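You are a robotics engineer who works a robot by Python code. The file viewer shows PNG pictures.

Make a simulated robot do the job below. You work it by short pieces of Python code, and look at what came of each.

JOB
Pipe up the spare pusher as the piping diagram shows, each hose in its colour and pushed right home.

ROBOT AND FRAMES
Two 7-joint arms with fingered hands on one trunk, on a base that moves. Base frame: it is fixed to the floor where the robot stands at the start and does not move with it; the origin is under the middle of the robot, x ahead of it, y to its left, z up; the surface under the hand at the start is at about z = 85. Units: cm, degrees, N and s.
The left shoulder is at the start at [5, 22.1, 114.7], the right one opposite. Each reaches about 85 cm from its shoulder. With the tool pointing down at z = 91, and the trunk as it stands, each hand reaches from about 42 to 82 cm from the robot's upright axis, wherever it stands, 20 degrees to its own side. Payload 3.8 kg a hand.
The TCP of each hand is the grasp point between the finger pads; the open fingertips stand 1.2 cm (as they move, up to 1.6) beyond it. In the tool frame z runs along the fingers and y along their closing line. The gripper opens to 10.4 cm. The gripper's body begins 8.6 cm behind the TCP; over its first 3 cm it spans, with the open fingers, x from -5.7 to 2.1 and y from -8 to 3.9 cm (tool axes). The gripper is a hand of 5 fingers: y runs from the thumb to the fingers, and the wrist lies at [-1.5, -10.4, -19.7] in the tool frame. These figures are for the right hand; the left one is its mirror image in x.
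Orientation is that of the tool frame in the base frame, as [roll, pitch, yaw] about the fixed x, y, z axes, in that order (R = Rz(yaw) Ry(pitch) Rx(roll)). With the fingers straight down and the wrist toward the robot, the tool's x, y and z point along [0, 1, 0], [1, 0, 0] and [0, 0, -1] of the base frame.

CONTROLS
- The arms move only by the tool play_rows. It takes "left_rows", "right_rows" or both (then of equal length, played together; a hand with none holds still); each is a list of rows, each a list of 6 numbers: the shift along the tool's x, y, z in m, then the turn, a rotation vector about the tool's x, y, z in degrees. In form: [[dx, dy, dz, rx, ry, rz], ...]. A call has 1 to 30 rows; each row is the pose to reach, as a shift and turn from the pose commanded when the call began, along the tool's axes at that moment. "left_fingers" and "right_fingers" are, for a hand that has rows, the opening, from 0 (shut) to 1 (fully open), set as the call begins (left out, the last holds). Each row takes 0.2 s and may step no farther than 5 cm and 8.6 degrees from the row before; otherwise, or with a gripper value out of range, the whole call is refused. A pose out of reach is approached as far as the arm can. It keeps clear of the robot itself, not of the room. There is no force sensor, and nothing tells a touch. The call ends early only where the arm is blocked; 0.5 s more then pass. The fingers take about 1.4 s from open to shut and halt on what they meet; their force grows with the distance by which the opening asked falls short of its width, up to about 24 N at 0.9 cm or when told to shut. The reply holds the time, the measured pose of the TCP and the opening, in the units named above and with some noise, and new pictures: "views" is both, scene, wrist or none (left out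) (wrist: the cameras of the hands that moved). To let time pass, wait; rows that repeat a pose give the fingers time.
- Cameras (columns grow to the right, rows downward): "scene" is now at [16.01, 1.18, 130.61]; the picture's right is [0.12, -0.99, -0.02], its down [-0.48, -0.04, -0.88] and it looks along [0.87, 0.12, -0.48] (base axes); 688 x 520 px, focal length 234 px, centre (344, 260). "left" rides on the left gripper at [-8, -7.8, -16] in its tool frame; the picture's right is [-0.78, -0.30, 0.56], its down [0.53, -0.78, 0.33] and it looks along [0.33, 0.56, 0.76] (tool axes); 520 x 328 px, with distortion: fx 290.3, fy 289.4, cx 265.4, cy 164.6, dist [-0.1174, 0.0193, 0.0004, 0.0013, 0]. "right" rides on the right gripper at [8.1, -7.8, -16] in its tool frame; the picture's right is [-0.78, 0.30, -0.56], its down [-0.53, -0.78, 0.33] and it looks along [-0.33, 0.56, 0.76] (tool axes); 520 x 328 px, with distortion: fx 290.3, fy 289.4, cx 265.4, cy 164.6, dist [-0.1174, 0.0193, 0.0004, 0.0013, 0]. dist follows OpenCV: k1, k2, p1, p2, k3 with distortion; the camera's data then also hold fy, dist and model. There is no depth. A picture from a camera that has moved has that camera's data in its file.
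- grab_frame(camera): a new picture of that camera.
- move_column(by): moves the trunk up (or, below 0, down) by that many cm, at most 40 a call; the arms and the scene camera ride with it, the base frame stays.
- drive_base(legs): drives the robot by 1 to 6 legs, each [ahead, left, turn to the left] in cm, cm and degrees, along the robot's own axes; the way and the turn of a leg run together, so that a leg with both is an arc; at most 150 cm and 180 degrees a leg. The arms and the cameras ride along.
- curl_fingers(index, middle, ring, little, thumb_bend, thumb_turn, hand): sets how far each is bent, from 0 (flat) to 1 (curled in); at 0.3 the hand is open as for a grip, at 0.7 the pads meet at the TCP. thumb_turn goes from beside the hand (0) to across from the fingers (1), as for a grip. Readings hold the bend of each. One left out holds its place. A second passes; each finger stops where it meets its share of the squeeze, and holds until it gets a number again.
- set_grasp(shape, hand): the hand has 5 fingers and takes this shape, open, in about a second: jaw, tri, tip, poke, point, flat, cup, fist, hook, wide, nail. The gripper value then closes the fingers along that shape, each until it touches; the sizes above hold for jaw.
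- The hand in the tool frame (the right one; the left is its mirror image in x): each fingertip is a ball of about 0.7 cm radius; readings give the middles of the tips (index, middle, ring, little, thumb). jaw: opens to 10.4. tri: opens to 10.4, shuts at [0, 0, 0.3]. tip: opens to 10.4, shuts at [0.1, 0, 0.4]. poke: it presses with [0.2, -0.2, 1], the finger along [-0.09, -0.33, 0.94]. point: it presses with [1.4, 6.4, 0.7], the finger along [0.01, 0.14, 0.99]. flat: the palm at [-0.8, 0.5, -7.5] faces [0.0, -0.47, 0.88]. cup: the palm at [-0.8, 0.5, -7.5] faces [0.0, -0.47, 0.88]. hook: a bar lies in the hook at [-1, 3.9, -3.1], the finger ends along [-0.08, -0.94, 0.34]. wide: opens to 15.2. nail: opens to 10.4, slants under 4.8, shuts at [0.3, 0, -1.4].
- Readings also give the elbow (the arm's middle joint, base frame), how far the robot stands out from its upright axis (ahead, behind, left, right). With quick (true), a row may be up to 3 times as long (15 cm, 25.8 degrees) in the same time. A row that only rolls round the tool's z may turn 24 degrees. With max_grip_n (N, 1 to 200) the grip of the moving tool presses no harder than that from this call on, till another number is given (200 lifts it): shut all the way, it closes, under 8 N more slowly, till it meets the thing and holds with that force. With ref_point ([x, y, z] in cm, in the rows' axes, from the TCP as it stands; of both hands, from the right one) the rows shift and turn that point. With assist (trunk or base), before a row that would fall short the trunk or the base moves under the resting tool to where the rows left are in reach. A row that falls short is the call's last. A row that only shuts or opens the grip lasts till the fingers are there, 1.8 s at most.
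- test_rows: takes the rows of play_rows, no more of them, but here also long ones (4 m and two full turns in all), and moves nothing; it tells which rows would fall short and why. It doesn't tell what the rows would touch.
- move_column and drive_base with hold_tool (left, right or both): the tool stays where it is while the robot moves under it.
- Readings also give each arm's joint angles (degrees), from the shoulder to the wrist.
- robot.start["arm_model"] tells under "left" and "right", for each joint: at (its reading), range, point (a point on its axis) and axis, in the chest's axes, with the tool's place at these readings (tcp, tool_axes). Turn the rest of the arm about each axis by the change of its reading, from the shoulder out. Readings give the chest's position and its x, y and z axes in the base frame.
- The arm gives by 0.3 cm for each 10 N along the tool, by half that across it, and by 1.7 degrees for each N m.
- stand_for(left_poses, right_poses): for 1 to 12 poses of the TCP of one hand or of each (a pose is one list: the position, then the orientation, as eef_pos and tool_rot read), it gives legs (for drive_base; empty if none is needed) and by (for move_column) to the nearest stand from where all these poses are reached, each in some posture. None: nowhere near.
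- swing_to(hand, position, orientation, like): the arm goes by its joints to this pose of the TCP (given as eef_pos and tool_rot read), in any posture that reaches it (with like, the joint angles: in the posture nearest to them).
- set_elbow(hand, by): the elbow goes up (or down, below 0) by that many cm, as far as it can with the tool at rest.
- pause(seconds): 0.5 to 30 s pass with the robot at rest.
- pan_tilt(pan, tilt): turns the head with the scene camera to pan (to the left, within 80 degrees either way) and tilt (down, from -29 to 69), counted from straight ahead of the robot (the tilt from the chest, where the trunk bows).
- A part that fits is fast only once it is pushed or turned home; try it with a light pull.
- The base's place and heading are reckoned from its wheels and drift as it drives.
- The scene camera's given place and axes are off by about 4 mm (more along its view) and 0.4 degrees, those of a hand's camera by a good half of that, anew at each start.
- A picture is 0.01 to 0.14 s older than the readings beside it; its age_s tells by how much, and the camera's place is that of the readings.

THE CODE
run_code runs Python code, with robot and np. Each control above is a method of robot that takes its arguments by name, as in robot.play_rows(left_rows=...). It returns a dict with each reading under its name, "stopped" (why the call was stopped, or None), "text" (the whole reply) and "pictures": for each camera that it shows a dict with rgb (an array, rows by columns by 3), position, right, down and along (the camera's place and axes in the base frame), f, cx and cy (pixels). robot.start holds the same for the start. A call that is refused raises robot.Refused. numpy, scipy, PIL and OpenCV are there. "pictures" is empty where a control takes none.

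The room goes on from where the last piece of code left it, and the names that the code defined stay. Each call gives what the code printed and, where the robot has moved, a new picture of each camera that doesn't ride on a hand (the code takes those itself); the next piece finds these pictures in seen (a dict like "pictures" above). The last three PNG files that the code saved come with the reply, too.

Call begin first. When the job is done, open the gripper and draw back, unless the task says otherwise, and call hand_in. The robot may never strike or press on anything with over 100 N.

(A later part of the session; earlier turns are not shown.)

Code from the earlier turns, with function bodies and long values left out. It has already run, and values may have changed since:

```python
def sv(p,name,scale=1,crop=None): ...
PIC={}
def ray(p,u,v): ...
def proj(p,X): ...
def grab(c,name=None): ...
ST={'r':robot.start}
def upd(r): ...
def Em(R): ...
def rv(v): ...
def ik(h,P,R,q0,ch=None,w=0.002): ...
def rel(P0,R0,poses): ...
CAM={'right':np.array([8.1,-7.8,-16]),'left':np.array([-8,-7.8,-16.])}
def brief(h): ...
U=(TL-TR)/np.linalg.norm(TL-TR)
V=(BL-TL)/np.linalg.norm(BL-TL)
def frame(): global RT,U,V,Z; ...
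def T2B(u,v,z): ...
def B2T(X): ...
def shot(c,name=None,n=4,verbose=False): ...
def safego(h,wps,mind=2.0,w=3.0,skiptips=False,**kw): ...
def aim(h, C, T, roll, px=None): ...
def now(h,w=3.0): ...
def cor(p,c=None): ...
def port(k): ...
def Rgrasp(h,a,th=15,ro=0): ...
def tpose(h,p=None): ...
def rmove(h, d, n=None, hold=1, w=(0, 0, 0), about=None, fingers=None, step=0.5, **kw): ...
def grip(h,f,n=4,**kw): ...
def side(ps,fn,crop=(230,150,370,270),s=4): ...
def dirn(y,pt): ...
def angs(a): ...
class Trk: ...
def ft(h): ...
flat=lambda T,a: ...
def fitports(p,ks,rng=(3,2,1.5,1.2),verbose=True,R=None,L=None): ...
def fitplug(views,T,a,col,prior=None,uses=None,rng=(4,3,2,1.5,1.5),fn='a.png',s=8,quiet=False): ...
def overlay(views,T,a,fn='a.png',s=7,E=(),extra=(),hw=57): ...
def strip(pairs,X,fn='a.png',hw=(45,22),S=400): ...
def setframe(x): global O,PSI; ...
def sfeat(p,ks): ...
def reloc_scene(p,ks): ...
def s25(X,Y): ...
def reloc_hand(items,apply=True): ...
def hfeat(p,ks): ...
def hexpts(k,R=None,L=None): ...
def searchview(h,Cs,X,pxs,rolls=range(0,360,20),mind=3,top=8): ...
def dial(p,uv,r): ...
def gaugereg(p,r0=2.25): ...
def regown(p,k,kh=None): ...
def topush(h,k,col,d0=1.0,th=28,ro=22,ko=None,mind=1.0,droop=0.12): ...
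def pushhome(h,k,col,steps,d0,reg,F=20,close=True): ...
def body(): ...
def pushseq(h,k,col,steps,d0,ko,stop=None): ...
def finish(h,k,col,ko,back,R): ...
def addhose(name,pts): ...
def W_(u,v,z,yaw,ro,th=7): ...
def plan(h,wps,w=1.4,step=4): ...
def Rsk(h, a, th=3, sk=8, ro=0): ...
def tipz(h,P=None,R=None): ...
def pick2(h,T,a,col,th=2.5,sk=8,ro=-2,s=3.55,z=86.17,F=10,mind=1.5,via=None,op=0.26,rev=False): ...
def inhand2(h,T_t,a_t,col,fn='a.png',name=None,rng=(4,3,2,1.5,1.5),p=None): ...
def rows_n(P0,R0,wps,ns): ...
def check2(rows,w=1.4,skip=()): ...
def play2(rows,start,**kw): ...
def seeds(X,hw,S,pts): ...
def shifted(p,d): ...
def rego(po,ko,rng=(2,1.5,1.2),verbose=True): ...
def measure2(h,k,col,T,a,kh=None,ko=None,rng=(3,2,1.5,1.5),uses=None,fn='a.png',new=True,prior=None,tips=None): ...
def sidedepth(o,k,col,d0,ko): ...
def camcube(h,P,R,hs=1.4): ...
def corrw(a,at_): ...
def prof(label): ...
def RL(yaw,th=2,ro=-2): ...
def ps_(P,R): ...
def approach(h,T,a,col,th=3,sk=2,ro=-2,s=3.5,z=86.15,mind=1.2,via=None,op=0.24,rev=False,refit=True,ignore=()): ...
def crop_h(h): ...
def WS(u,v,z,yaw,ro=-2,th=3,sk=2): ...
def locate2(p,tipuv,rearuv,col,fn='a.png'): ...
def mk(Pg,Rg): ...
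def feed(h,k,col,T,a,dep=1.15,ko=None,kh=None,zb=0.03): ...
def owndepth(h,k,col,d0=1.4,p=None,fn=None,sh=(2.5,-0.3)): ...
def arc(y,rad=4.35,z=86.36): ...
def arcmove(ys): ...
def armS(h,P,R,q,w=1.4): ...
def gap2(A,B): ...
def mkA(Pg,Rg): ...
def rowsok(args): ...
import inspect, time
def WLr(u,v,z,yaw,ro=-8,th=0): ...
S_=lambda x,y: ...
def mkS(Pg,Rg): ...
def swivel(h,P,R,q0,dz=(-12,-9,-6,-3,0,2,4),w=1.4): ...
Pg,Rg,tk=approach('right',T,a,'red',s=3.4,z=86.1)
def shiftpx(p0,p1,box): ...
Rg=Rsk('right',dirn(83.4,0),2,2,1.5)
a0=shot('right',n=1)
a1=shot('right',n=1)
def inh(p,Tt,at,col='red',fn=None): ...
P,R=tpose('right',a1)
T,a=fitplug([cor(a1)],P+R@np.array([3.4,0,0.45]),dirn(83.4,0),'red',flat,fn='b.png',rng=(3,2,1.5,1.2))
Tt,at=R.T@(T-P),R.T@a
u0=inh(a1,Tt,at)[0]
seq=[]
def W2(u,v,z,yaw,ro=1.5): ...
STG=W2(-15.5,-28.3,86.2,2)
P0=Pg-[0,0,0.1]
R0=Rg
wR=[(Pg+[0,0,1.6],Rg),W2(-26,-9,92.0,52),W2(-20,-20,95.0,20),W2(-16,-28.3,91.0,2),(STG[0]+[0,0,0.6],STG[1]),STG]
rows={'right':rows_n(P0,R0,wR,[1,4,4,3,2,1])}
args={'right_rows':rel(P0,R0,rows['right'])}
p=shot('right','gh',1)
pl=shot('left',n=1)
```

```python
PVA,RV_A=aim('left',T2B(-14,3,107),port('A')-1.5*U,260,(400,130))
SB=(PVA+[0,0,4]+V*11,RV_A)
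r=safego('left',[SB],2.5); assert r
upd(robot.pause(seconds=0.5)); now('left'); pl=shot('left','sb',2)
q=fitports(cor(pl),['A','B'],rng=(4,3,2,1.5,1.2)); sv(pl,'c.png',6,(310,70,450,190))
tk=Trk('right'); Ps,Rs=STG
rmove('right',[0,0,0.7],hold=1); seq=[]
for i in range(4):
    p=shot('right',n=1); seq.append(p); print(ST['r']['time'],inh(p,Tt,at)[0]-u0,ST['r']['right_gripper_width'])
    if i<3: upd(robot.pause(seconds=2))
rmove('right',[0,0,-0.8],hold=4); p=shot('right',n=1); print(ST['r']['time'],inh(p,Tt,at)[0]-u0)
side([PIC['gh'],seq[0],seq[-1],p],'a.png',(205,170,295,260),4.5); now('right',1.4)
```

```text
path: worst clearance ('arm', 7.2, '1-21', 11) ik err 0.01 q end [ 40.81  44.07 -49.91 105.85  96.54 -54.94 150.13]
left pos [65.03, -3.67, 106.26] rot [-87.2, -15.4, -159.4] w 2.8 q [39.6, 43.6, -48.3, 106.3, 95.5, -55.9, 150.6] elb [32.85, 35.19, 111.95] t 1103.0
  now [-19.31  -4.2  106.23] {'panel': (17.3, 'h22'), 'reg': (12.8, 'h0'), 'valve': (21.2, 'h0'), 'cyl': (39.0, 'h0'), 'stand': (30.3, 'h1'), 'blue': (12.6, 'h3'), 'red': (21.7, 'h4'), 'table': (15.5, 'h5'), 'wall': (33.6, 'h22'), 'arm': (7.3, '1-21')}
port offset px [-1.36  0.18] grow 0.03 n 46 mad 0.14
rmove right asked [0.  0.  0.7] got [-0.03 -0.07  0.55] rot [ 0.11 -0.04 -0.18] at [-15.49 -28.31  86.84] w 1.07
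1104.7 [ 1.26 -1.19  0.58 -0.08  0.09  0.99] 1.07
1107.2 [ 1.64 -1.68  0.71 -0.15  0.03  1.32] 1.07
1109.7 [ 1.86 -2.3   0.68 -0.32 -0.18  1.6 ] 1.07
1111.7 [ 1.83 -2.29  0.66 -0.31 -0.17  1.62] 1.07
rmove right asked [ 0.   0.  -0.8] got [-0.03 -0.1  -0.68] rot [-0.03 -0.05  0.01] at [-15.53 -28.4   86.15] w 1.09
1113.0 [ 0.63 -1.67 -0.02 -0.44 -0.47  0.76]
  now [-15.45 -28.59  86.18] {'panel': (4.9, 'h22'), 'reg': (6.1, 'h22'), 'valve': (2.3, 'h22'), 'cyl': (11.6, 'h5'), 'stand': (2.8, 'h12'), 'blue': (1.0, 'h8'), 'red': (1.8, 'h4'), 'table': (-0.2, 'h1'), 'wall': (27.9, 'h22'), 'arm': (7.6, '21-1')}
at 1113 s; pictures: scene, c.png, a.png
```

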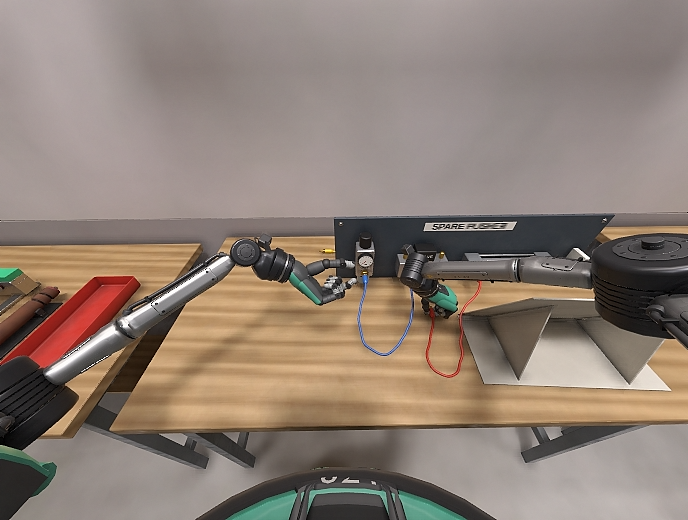

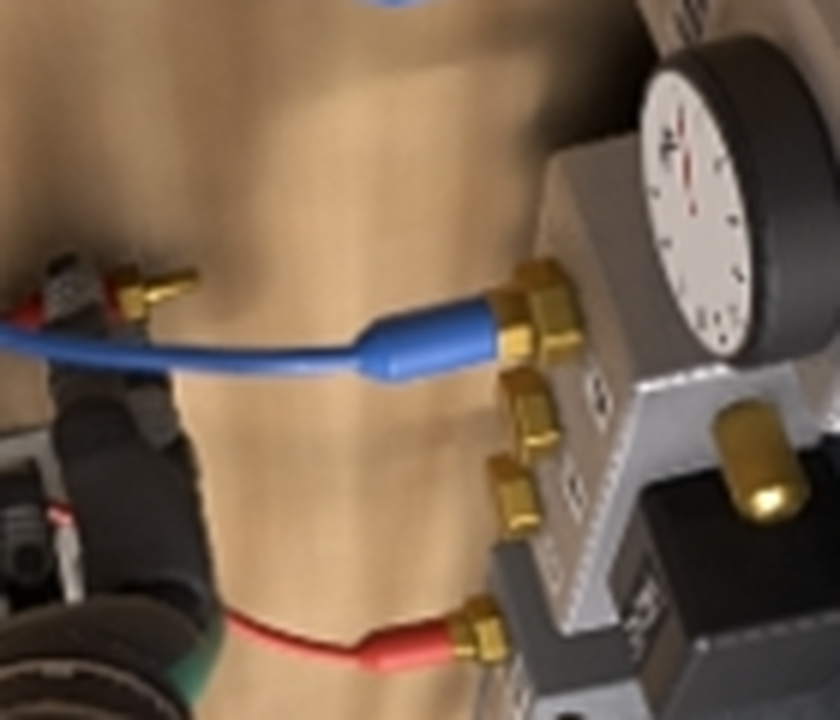

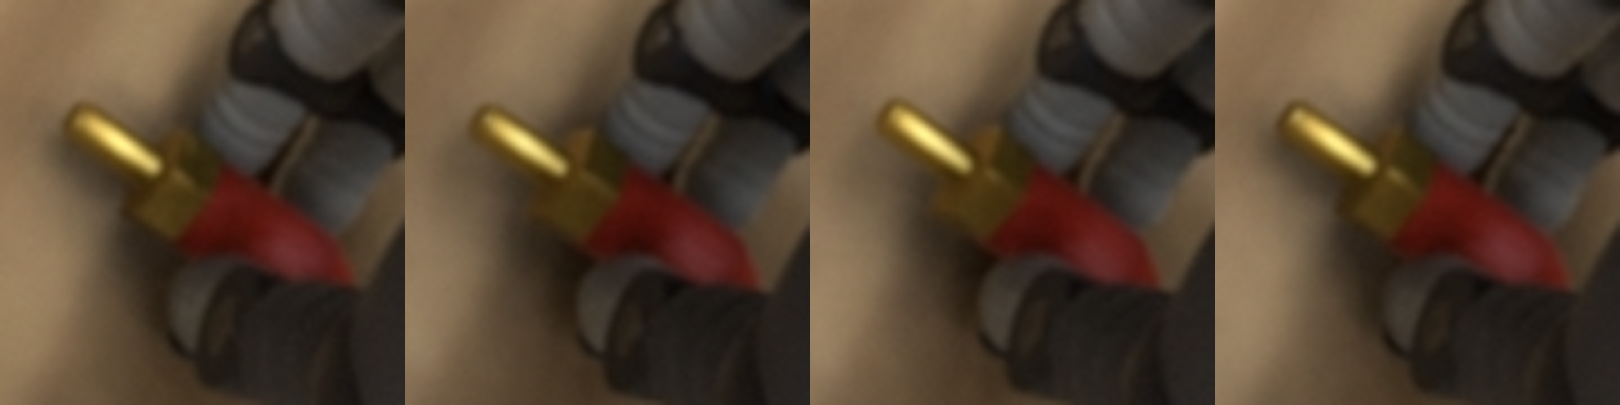

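```python
def finalpose(k,Tt,at,pitch=1.5,gap=1.3,ro=24,yaw=0,dz=0.05):
    R=Rsk('right',dirn(0,0),2,0,ro); R=rv(corrw(R@at,dirn(yaw,pitch)))@R
    return port(k)-gap*U+[0,0,dz]-R@Tt,R
def meas_auto(k,col,Tt,at,ko,gh,go_,rng=(3,2,1.5),kh=None):
    P,R=tpose('right',gh); pc=cor(gh); T0=P+R@Tt; a0=R@at
    qh=fitports(shifted(pc,SHO),kh or [k],rng=(3,2,1.5,1.2)); qo=rego(go_,ko,rng=(2.5,1.5,1.2))
    o,d=ray(qh,*proj(pc,T0)); T0=o+d*((T0-o)@d)/(d@d)
    T,a=fitplug([qh,qo],T0,a0,col,rng=rng,fn=None)
    print('seed',RT.T@(T0-port(k)),np.round(angs(a0),1),'fit',RT.T@(T-port(k)),np.round(angs(a),1))
    ok=np.linalg.norm(T-T0)<0.45 and a@a0>np.cos(np.radians(5))
    return T,a,ok,qh,qo,P,R
def feedrows(k,T2,a2,P0,R0,dep=1.45,zb=0.05):
    e=RT.T@(T2-port(k)); y,pt=angs(a2)
    w=corrw(a2,dirn(np.clip(y,-1,1),np.clip(pt,-0.5,2.0)))
    at_=lambda tip,f:(tip+rv(w*f)@(P0-T2),rv(w*f)@R0)
    g=min(-e[0],0.6); X1=port(k)-g*U+[0,0,zb]
    poses=[at_(T2+(X1-T2)*f,f) for f in(0.5,1,1)]
    n=int(np.ceil((g+dep)/0.2)); poses+=[at_(X1+(g+dep)*U*i/n,1) for i in range(1,n+1)]; poses.append(poses[-1])
    return poses
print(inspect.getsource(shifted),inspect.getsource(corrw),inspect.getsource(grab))
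p=shot('right','gs',1); P,R=tpose('right',p)
T,a=fitplug([cor(p)],P+R@Tt,R@at,'red',lambda T,a:np.r_[((R.T@(T-P))[2]-0.46)/0.03,a[2]/0.01],fn='b.png',rng=(3,2,1.5,1.2))
Tt,at=R.T@(T-P),R.T@a; print(Tt,at,B2T(T))
PfA,Rf=finalpose('A',Tt,at)
def mkH(Ps,Rs,Pf,Rf,Lp,PVx):
    wR=[(Ps+[0,0,1.5],Rs),(Pf-3.3*U+[0,0,0.5]-0.3*V,Rf),(Pf-0.6*U,Rf),(Pf,Rf)]
    return {'right':rows_n(Ps,Rs,wR,[1,4,1,1]),'left':rows_n(*Lp,[Lp,PVx],[3,4])}
Lp=tpose('left'); rows=mkH(P,R,PfA,Rf,Lp,(PVA,RV_A)); check2(rows)
print(rowsok({'r':rel(P,R,rows['right']),'l':rel(*Lp,rows['left'])}))
```

```text
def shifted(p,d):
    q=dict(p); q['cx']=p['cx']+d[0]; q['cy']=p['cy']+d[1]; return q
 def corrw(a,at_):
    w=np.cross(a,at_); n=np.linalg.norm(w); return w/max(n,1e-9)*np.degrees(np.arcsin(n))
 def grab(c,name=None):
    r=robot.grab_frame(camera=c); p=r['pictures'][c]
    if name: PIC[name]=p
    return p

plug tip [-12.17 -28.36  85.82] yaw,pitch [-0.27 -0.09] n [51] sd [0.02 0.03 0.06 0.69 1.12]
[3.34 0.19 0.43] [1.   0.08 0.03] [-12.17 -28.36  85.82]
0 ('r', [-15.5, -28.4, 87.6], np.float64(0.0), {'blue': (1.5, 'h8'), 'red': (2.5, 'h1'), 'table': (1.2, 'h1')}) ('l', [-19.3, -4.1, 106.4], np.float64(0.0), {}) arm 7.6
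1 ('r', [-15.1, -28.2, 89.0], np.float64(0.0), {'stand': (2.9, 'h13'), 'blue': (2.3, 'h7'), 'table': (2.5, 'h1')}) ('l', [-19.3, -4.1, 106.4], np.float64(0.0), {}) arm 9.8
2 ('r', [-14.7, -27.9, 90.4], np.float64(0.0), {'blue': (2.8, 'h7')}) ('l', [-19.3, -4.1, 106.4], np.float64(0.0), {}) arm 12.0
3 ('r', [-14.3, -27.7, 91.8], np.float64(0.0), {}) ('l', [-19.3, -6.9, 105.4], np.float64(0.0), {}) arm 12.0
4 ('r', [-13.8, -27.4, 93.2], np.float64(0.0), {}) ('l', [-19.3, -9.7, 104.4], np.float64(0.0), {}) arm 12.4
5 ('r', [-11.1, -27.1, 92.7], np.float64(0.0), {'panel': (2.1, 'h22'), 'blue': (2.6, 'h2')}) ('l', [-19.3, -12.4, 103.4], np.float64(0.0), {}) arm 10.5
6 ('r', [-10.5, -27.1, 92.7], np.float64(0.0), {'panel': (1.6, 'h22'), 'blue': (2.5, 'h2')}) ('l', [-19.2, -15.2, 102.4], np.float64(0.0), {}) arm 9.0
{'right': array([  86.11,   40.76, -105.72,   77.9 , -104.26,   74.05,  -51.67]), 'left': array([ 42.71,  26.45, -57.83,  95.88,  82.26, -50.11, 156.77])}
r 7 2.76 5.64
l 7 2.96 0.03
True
at 1113 s; pictures: b.png
```

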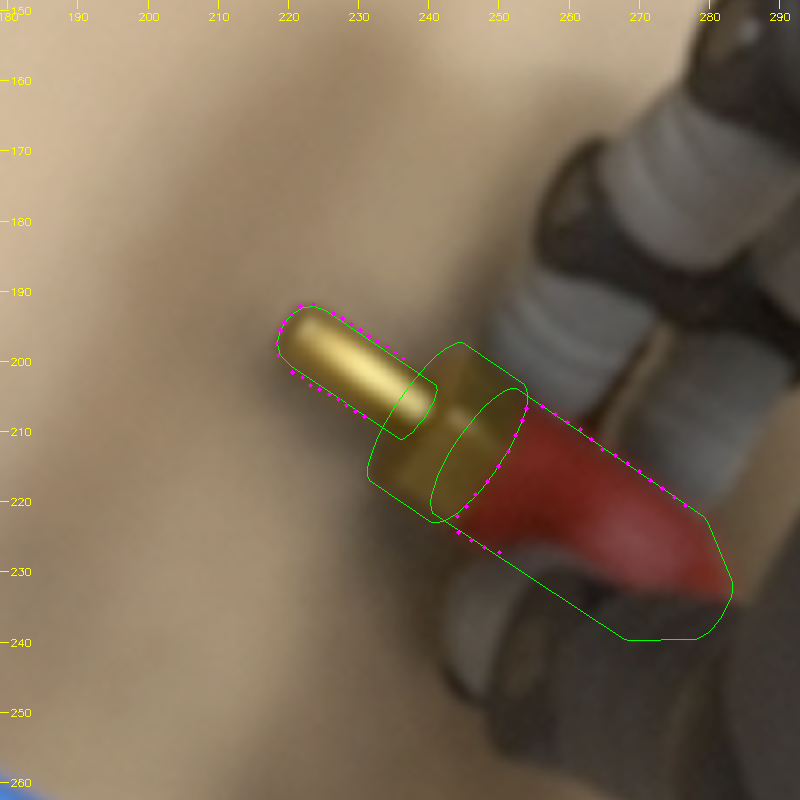

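```python
SHO=np.array([3.2,0.0]); SH=np.array([-1.8,0.2])
def autoins(k,col,Tt,at,ko,rows,st,kh=None,dep=1.45):
    args={h+'_rows':rel(*st[h],rows[h]) for h in rows}; assert rowsok(args)
    r=upd(robot.play_rows(**args)); gh=shot('right','gh',1); go_=shot('left','go',1)
    ok=False
    try: T,a,ok,qh,qo,P,R=meas_auto(k,col,Tt,at,ko,gh,go_,kh=kh)
    except Exception as e: print('measure failed',repr(e))
    if not ok or r.get('stopped'):
        back={h+'_rows':rel(*rows[h][-1],rows[h][-2::-1]+[st[h]]) for h in rows}
        upd(robot.play_rows(**back)); print('NOT FED, back on the bench')
        try: overlay([qh,qo],T,a,'b.png')
        except Exception as e: print(e)
        return None
    r=upd(robot.play_rows(right_rows=rel(P,R,feedrows(k,T,a,P,R,dep)))); print(r['stopped'],r['right_gripper_width'],r['time'])
    g2=shot('right','gh2',1); o2=shot('left','go2',1)
    overlay([qh,qo],T,a,'b.png'); strip([(g2,o2)],port(k)-1.5*U,'a.png',hw=(50,30),S=700)
    return T,a
grip('right',0,2,max_grip_n=13)
P,R=tpose('right'); P=P-[0,0,0.1]; Lp=tpose('left'); rows=mkH(P,R,PfA,Rf,Lp,(PVA,RV_A))
res=autoins('A','red',Tt,at,['A','B'],rows,{'right':(P,R),'left':Lp})
if res: print(sidedepth('left','A','red',0.8,['A'])[:2])
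now('right',1.4)
```

```text
grip 1.09 [0.67, 0.68, 1.0, 1.0, 0.66, 1.0] [[0.87, 1.22, 0.38], [-0.79, 1.1, 0.3], [0.0, -1.39, 0.3]]
right_rows 7 2.76 5.64
left_rows 7 2.96 0.03
port offset px [0.65 0.88] grow 0.17 n 50 mad 0.17
port offset px [0.29 0.2 ] grow 0.01 n 80 mad 0.2
plug tip [ -6.97 -26.94  92.74] yaw,pitch [-1.83  5.83] n [51, 48] sd [0.02 0.02 0.03 0.39 0.76]
seed [-1.07  0.07  0.13] [-0.1  1.5] fit [-1.09  0.01  0.24] [-1.8  5.8]
None 1.1 1119.8
(np.float64(0.813744217607178), np.float64(3.7823954042086787))
  now [ -8.3  -27.22  92.66] {'panel': (-0.8, 'h22'), 'reg': (13.1, 'h21'), 'valve': (0.9, 'h5'), 'cyl': (7.6, 'h14'), 'stand': (6.5, 'fa3'), 'blue': (2.6, 'h2'), 'red': (8.7, 'h13'), 'table': (5.8, 'h1'), 'wall': (20.0, 'h22'), 'arm': (10.7, '20-2')}
at 1120 s; pictures: scene, b.png, a.png
```

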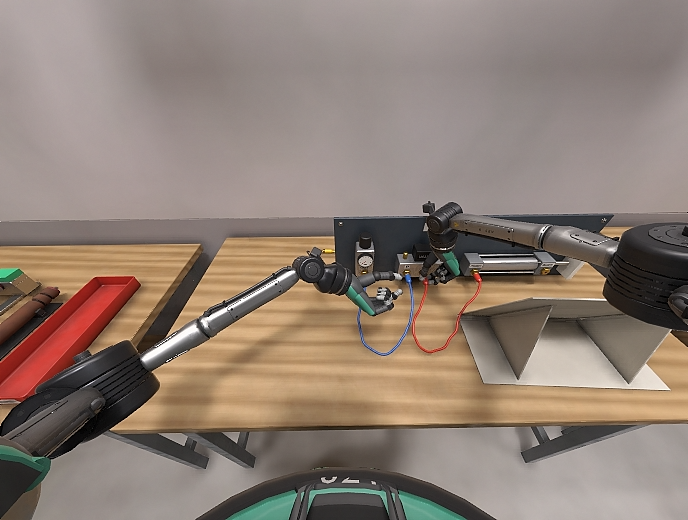

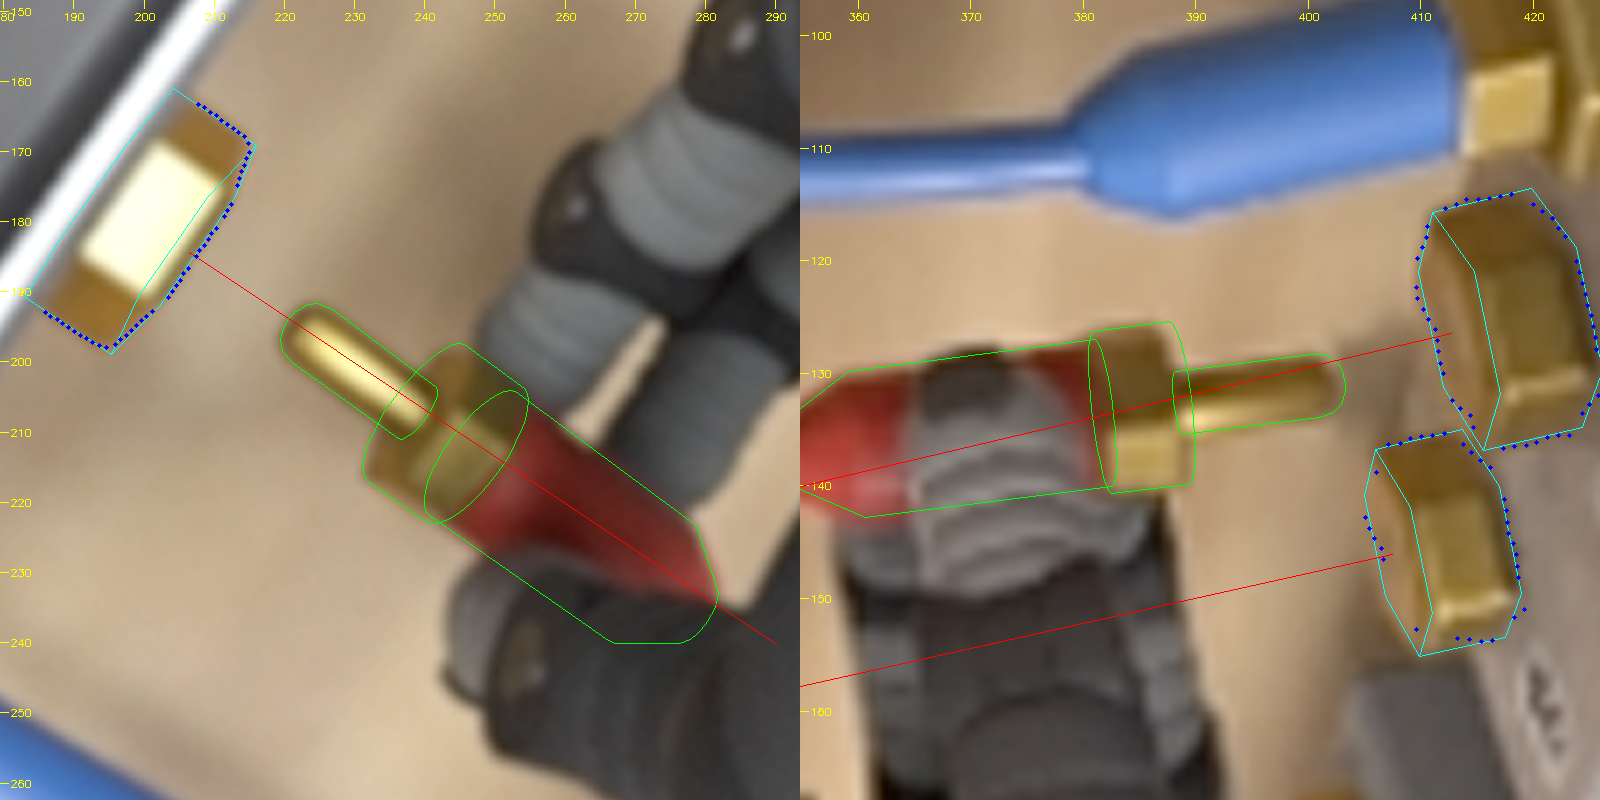

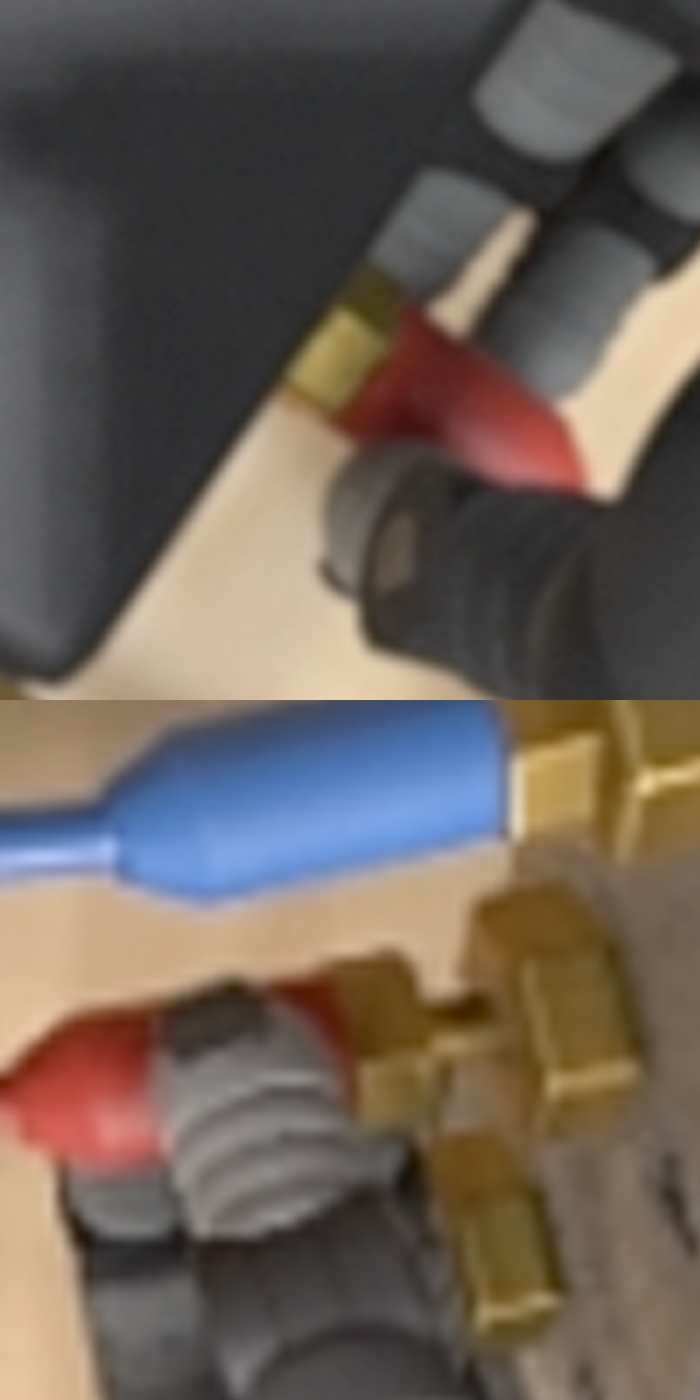

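```python
P,R=tpose('right'); 
try: print(camcube('right',P,R))
except Exception as e: print(e)
p=shot('left',n=2); sv(p,'a.png',2.5)
s=shot('scene',n=3); sv(s,'b.png',8,(395,185,495,295))
print(Em(R), B2T(P+R@CAM['right']))
```

```text
[[  1.18 -26.37 110.33]
 [  1.96 -25.81 112.75]
 [ -0.48 -24.11 110.34]
 [  0.31 -23.55 112.76]
 [ -0.92 -27.91 111.38]
 [ -0.13 -27.35 113.79]
 [ -2.57 -25.65 111.39]
 [ -1.79 -25.09 113.8 ]]
[-155.86   -1.1     9.95] [ -0.65 -26.02 110.79]
at 1120 s; pictures: a.png, b.png
```

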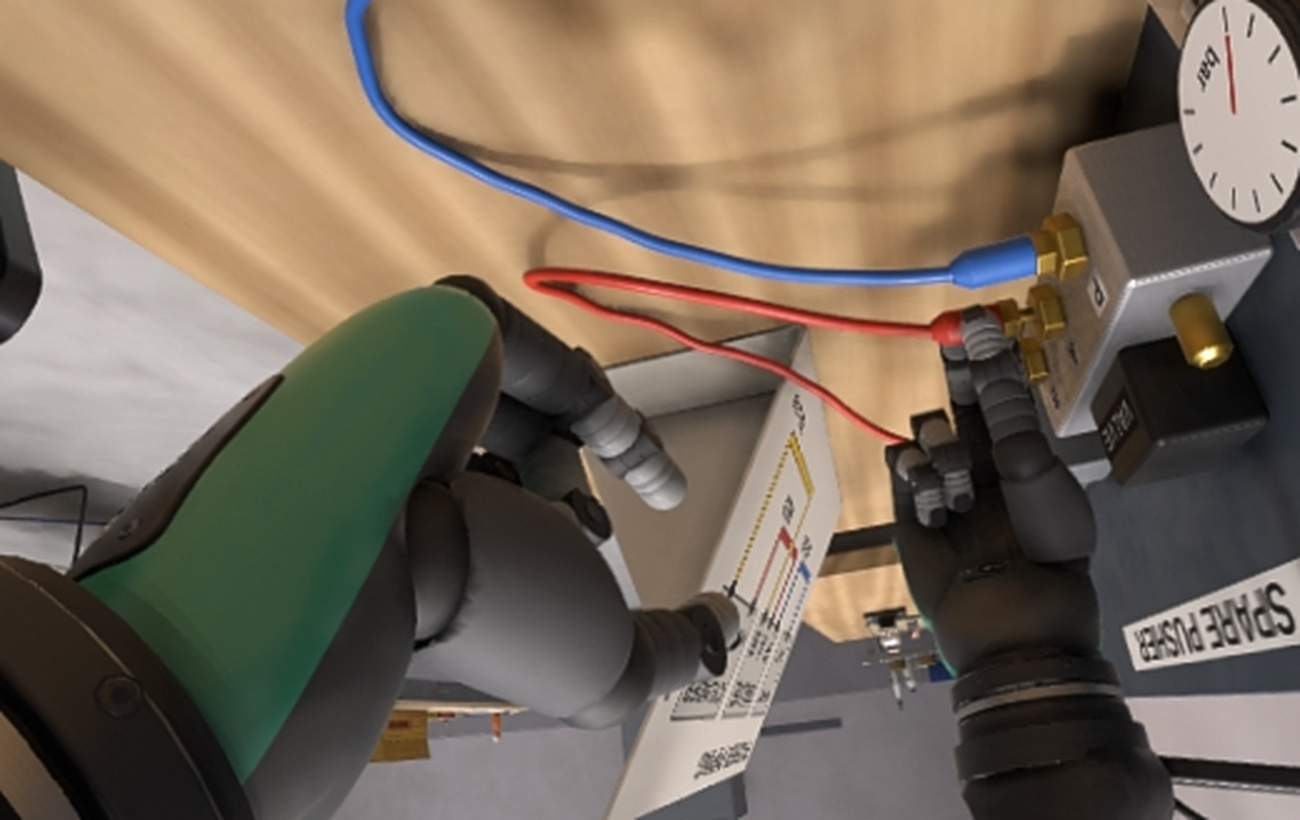

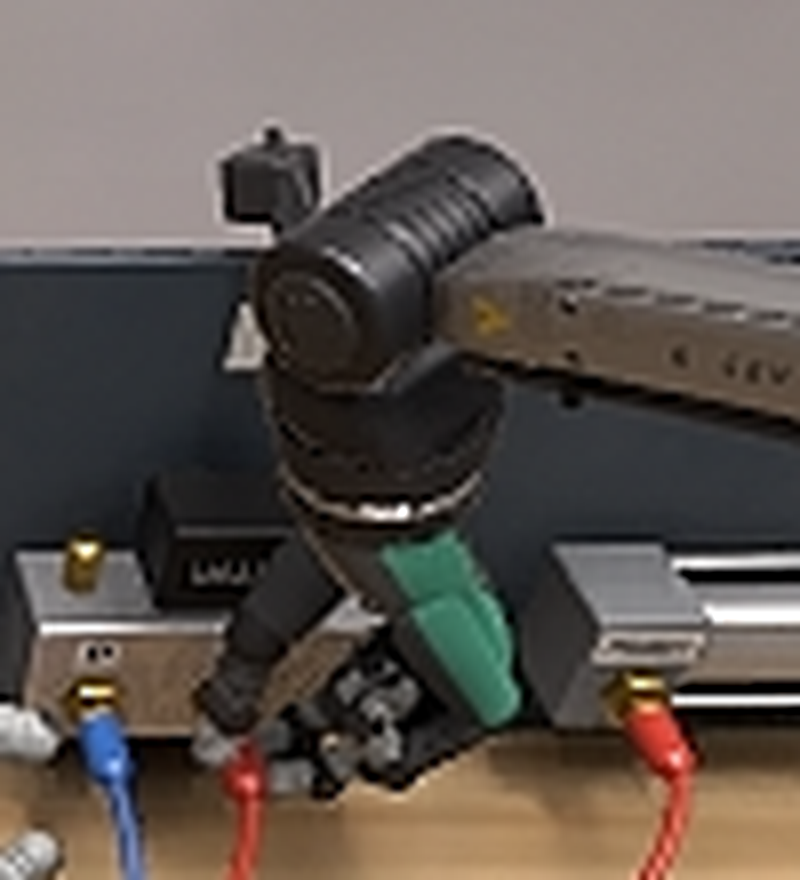

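```python
SH=np.array([-1.5,0.4])
rmove('right',RT@np.array([0.3,0,0.08]),step=0.15); d=sidedepth('left','A','red',0.9,['A']); print(d[:2])
strip([(shot('right',n=1),d[2])],port('A')-1.5*U,'c.png',hw=(50,30),S=600)
```

```text
rmove right asked [0.3  0.   0.08] got [ 0.23 -0.17 -0.02] rot [-0.07  0.11 -0.05] at [ -8.12 -27.28  92.82] w 1.08
(np.float64(0.9507228438663424), np.float64(2.134775834584801))
at 1121 s; pictures: scene, c.png
```

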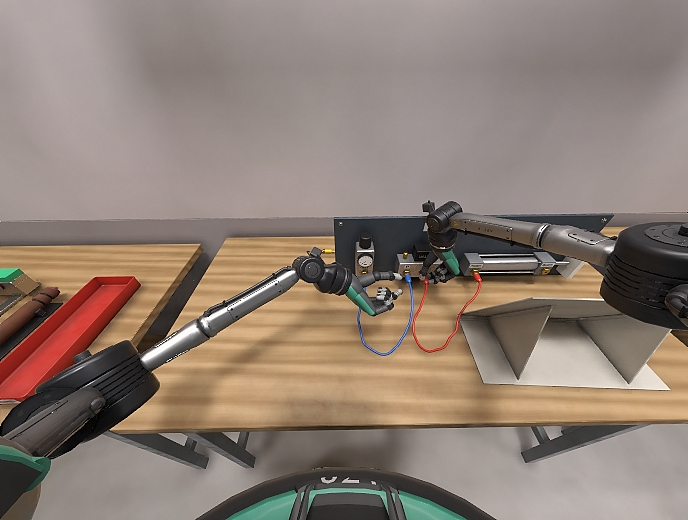

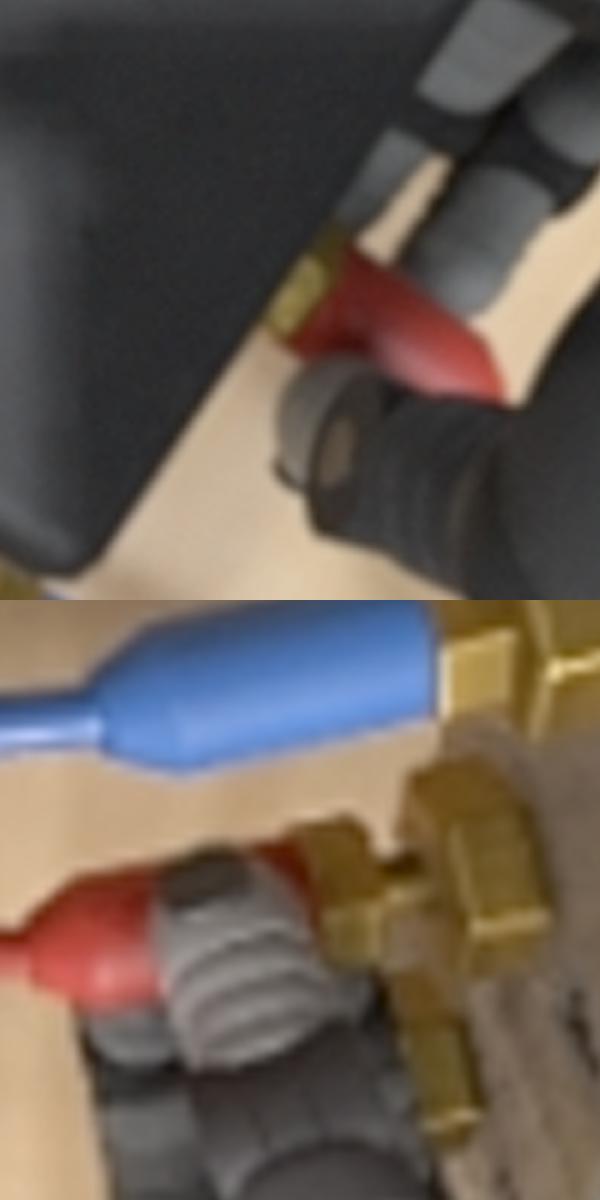

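```python
Rp=Rgrasp('right',U,28,22); Xc=port('A')+(0.95-5.0)*U+[0,0,-0.12]; Pp=Xc-Rp@np.array([0,-0.05,0.35])
plan('right',[(Pp-2.5*Rp[:,2],Rp),(Pp,Rp)],w=2.5)
q,e,ea=ik('right',Pp,Rp,ST['r']['right_joint angles'],w=0.01); swivel('right',Pp,Rp,q,dz=(-9,-6,-3,0,3)); brief('right')
```

```text
[-10. -28.  94.] [  86.   44. -105.   84. -112.   72.  -39.] [-42. -43. 126.] 0.0 {'panel': (4.3, 'h22'), 'valve': (2.8, 'h0'), 'blue': (3.0, 'h2')}
[-11. -28.  95.] [  84.   51. -105.   99. -128.   71.  -17.] [-44. -46. 126.] 0.0 {'valve': (4.4, 'h0'), 'stand': (3.7, 'fa5'), 'blue': (4.0, 'h2')}
[-10. -27.  93.] [  82.   47. -106.   94. -129.   69.  -17.] [-43. -44. 125.] 0.0 {'valve': (3.3, 'h0'), 'stand': (2.9, 'fa5'), 'blue': (2.0, 'h2')}
[  51.   45.  -64.   94. -146.   83.  -32.] [-46.8 -43.5 115.1] (0.2, 'fa4') (8.1, 'h22')
[  60.   47.  -77.   94. -140.   79.  -26.] [-45.6 -44.3 118.1] (0.7, 'fa4') (8.1, 'h22')
[  70.   48.  -90.   94. -135.   75.  -22.] [-44.5 -44.6 121.1] (1.7, 'fa4') (8.1, 'h22')
[  81.   47. -103.   94. -130.   70.  -17.] [-43.3 -44.4 124.1] (2.7, 'fa5') (8.1, 'h22')
[  90.   45. -116.   94. -125.   65.  -13.] [-42.2 -43.6 127.1] (3.9, 'fa5') (8.1, 'h22')
right pos [78.66, -25.3, 92.79] rot [-155.9, -1.0, 9.9] w 1.08 q [84.7, 33.1, -103.7, 63.3, -99.7, 77.1, -61.1] elb [49.79, -39.94, 125.12] t 1120.8
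at 1121 s; pictures: none, as the robot has not moved
```

```python
src=inspect.getsource(topush).replace("def topush(","def topush2(").replace("upd(robot.set_grasp(shape='tip',hand=h))","upd(robot.set_elbow(hand=h,by=3)); upd(robot.set_grasp(shape='tip',hand=h))")
exec(src)
rmove('right',-0.4*U,step=0.2)
out=topush2('right','A','red',0.93,th=26,ko=['A']); now('right',2.5); brief('right')
```

```text
rmove right asked [-0.4  0.   0. ] got [-0.11  0.24  0.02] rot [ 0.09 -0.16  0.02] at [ -8.22 -27.04  92.84] w 0.99
grip 2.66 [0.59, 0.6, 0.95, 0.96, 0.6, 1.0] [[0.94, 2.1, 0.4], [-0.92, 2.02, 0.38], [0.03, -2.12, 0.26]]
rmove right asked [-1.78 -1.22  2.74] got [-1.75 -1.12  2.74] rot [ 0.09 -0.18  0.03] at [ -9.8  -28.22  95.68] w 2.61
grip 2.36 [0.59, 0.93, 0.95, 0.96, 0.61, 1.0] [[-0.02, 1.98, 0.37], [-0.88, -0.34, -4.64], [0.02, -2.1, 0.27]]
path: worst clearance ('valve', 3.2, 'h3', 0) ik err 0.02 q end [  98.24   46.29 -123.08   97.65 -119.09   64.    -14.27]
right pos [75.67, -26.59, 94.65] rot [-155.9, -23.6, -3.8] w 2.34 q [101.1, 46.3, -125.3, 98.6, -117.5, 63.5, -14.6] elb [46.13, -46.12, 130.48] t 1131.8
  now [-11.2  -28.12  94.65] {'panel': (9.2, 'h22'), 'reg': (14.8, 'h7'), 'valve': (4.4, 'h0'), 'cyl': (9.4, 'h5'), 'stand': (4.3, 'h16'), 'blue': (4.1, 'h2'), 'red': (7.7, 'h4'), 'table': (7.3, 'h1'), 'wall': (30.6, 'h22'), 'arm': (7.3, '20-2')}
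port offset px [1.75 0.8 ] grow 0.21 n 68 mad 0.09
port offset px [-0.76  0.54] grow 0.07 n 47 mad 0.18
plug tip [ -4.94 -26.96  92.5 ] yaw,pitch [-1.29  1.39] n [35, 35] sd [0.02 0.05 0.06 0.82 1.11]
==> tip rel port (u,v,z) [ 0.94 -0.01  0.  ] yaw,pitch [-1.3  1.4]
to [-10.75 -27.51  93.9 ] meas-target [ 0.01 -0.05  0.02] [-0.09 -0.07  0.02] [-0.04 -0.03 -0.16] w 2.34
to [-10.4  -27.24  93.24] meas-target [ 0.05 -0.07 -0.09] [ 0.03 -0.22 -0.11] [-0.12 -0.03 -0.12] w 2.34
to [-10.09 -27.01  92.65] meas-target [-0.08  0.17 -0.01] [0.07 0.04 0.04] [-0.07 -0.13 -0.06] w 2.34
port offset px [0.77 0.99] grow 0.17 n 28 mad 0.06
port offset px [-2.55  0.95] grow 0.08 n 46 mad 0.12
  now [-10.02 -26.97  92.69] {'panel': (7.4, 'h22'), 'reg': (13.3, 'h8'), 'valve': (3.2, 'h0'), 'cyl': (9.5, 'h5'), 'stand': (5.1, 'h16'), 'blue': (1.9, 'h2'), 'red': (6.8, 'h13'), 'table': (5.3, 'h1'), 'wall': (29.6, 'h22'), 'arm': (5.2, '21-2')}
right pos [76.72, -25.32, 92.69] rot [-155.9, -24.1, -4.3] w 2.34 q [97.6, 42.2, -124.8, 93.8, -118.2, 61.9, -12.9] elb [47.43, -44.18, 129.16] t 1134.3
at 1134 s; pictures: scene, b.png, a.png, c.png
```

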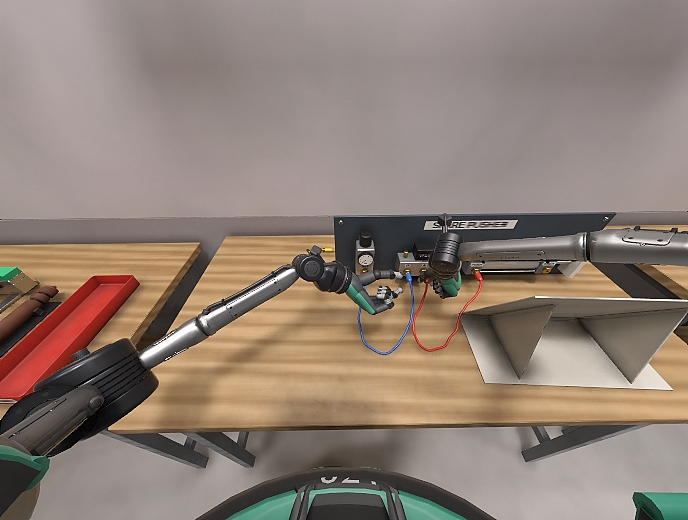

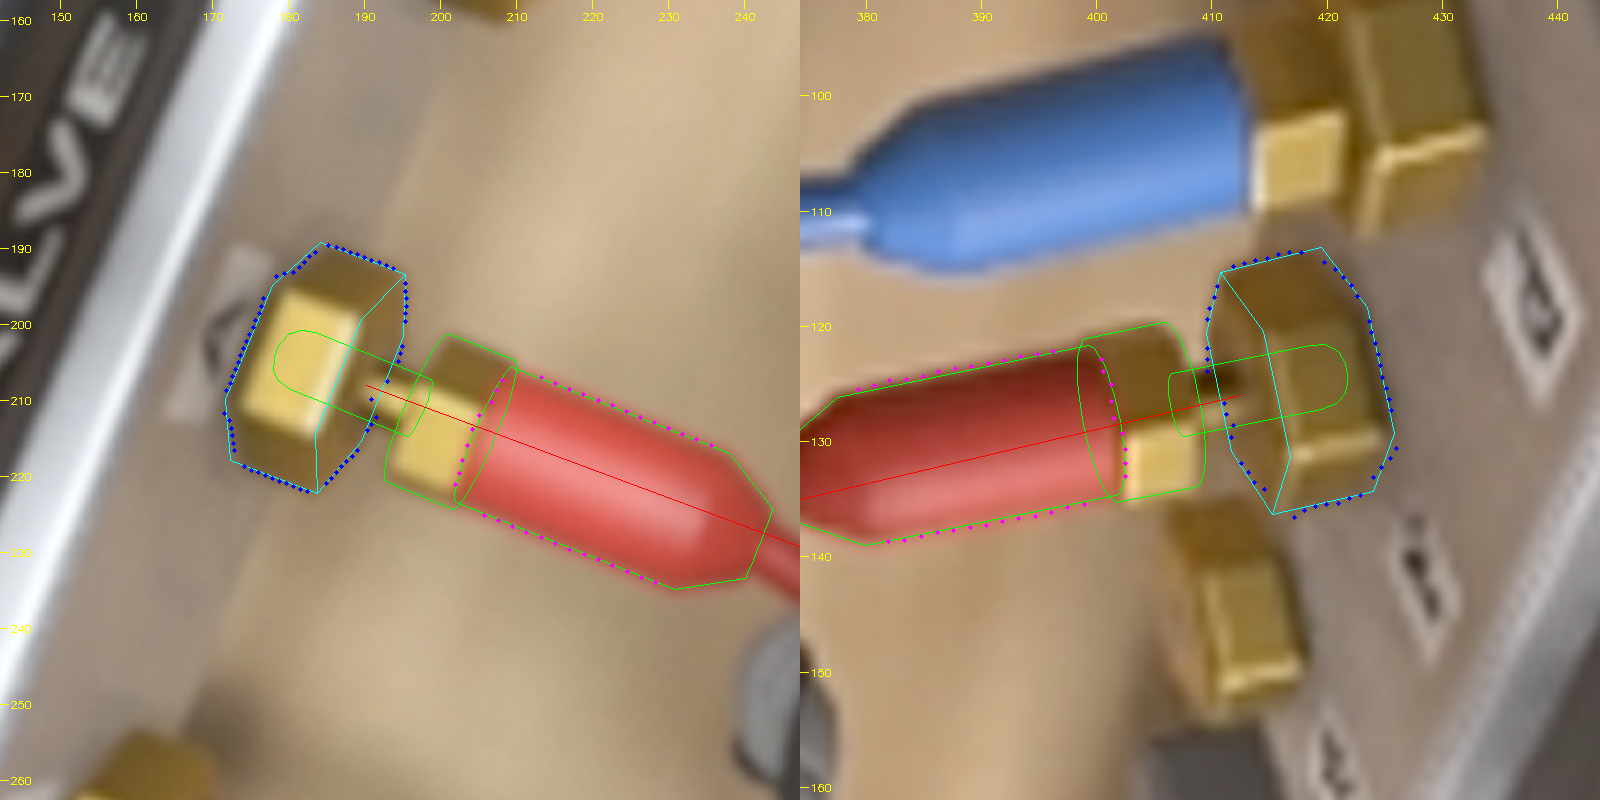

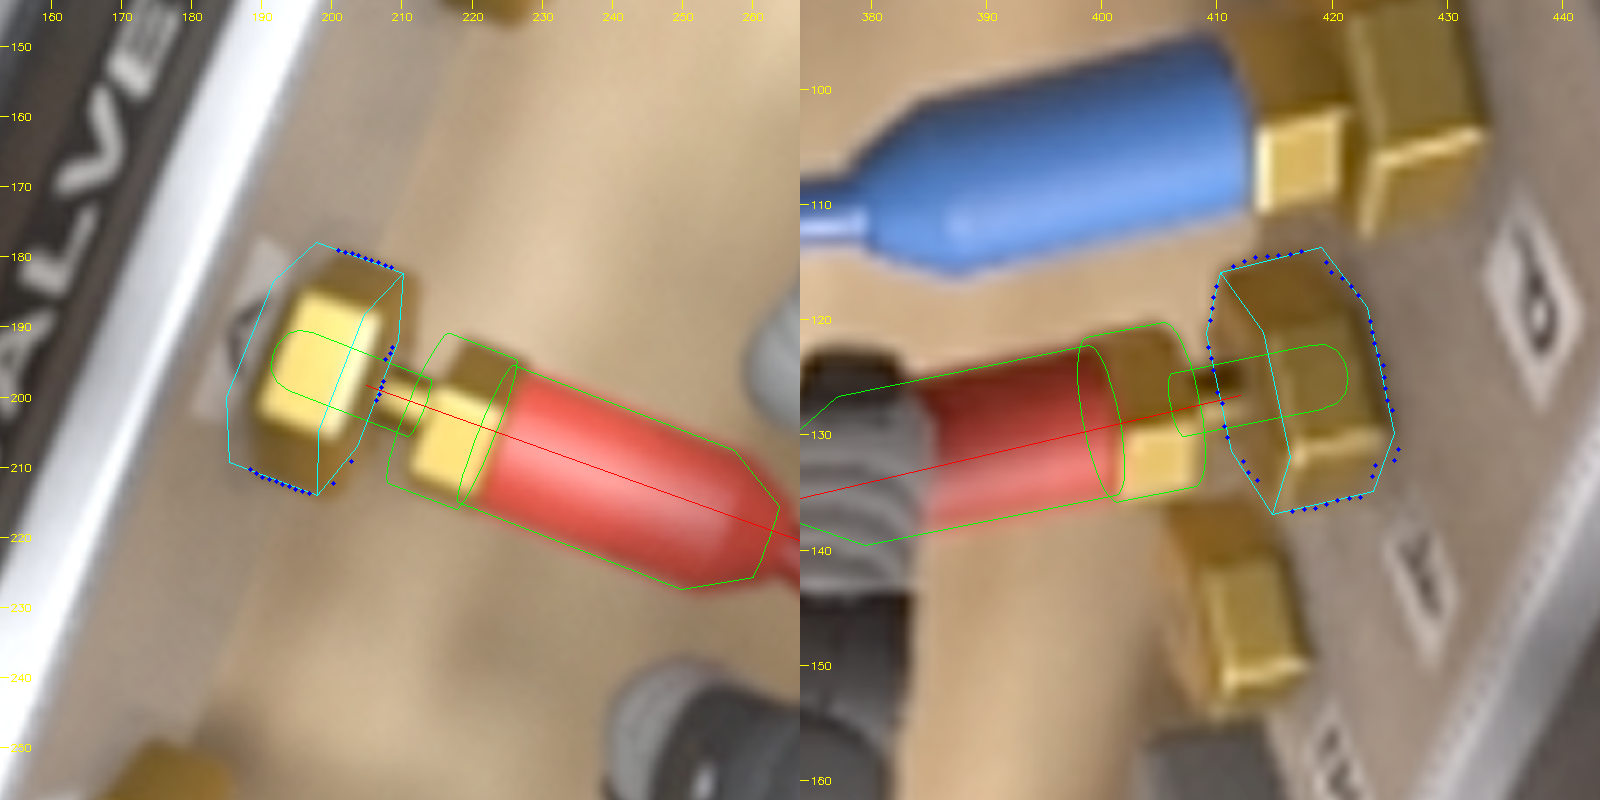

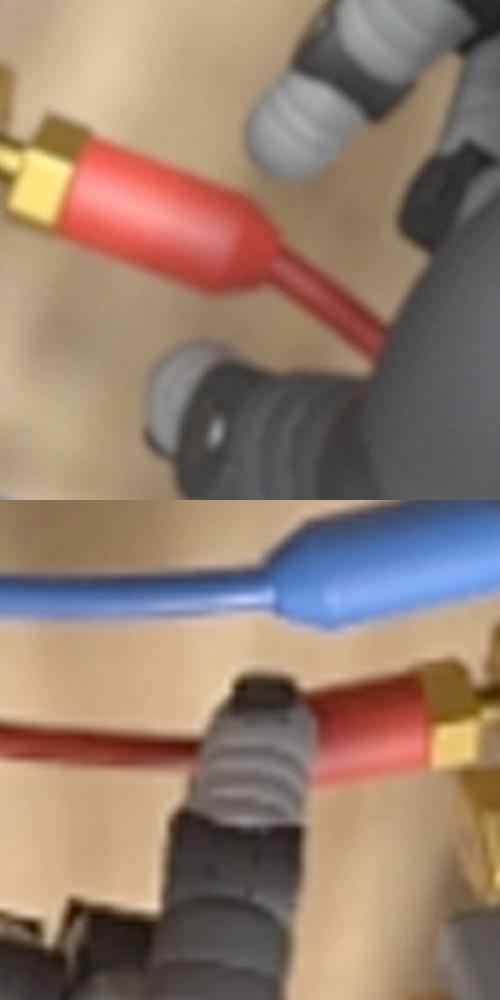

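```python
SH=np.array([-2.3,0.9])
rmove('right',-0.15*U,step=0.2)
grip('right',0,8,max_grip_n=20)
d=pushseq('right','A','red',[(0.45,0,0.1),(0.45,0,0.08),(0.25,0,0)],0.95,['A'],stop=1.42); now('right',1.4)
```

```text
rmove right asked [-0.15 -0.    0.  ] got [ 0.03 -0.04 -0.03] rot [ 0.04  0.11 -0.04] at [-10.14 -26.89  92.62] w 2.34
grip 0.0 [0.69, 1.0, 1.0, 1.0, 0.7, 1.0] [[0.03, 0.75, 0.42], [-0.84, -0.17, -5.76], [-0.03, -0.82, 0.28]]
rmove right asked [0.45 0.   0.1 ] got [-0.01  0.05 -0.02] rot [-0.12  0.21  0.16] at [-10.28 -26.97  92.57] w 0.0
   depth 0.94 pitch 0.2 chest -0.0272 [[0.03, 0.75, 0.42], [-0.11, -0.79, 0.36]]
rmove right asked [0.45 0.   0.08] got [0.27 0.04 0.32] rot [ 0.05  0.05 -0.09] at [-10.01 -26.93  92.89] w 0.0
   depth 1.22 pitch -1.2 chest -0.0268 [[0.19, 0.47, 0.26], [0.0, -0.57, 0.28]]
rmove right asked [ 0.25 -0.    0.  ] got [ 0.26 -0.04 -0.13] rot [-0.04  0.13  0.04] at [ -9.76 -26.96  92.76] w 0.0
   depth 1.43 pitch -1.4 chest -0.0267 [[0.19, 0.47, 0.26], [0.0, -0.57, 0.28]]
  now [ -9.63 -27.05  92.64] {'panel': (6.9, 'h22'), 'reg': (13.5, 'h8'), 'valve': (2.8, 'h0'), 'cyl': (9.4, 'h5'), 'stand': (5.3, 'fa5'), 'blue': (2.4, 'h2'), 'red': (6.8, 'h13'), 'table': (5.5, 'h1'), 'wall': (29.0, 'h22'), 'arm': (5.2, '21-2')}
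at 1140 s; pictures: scene, a.png
```

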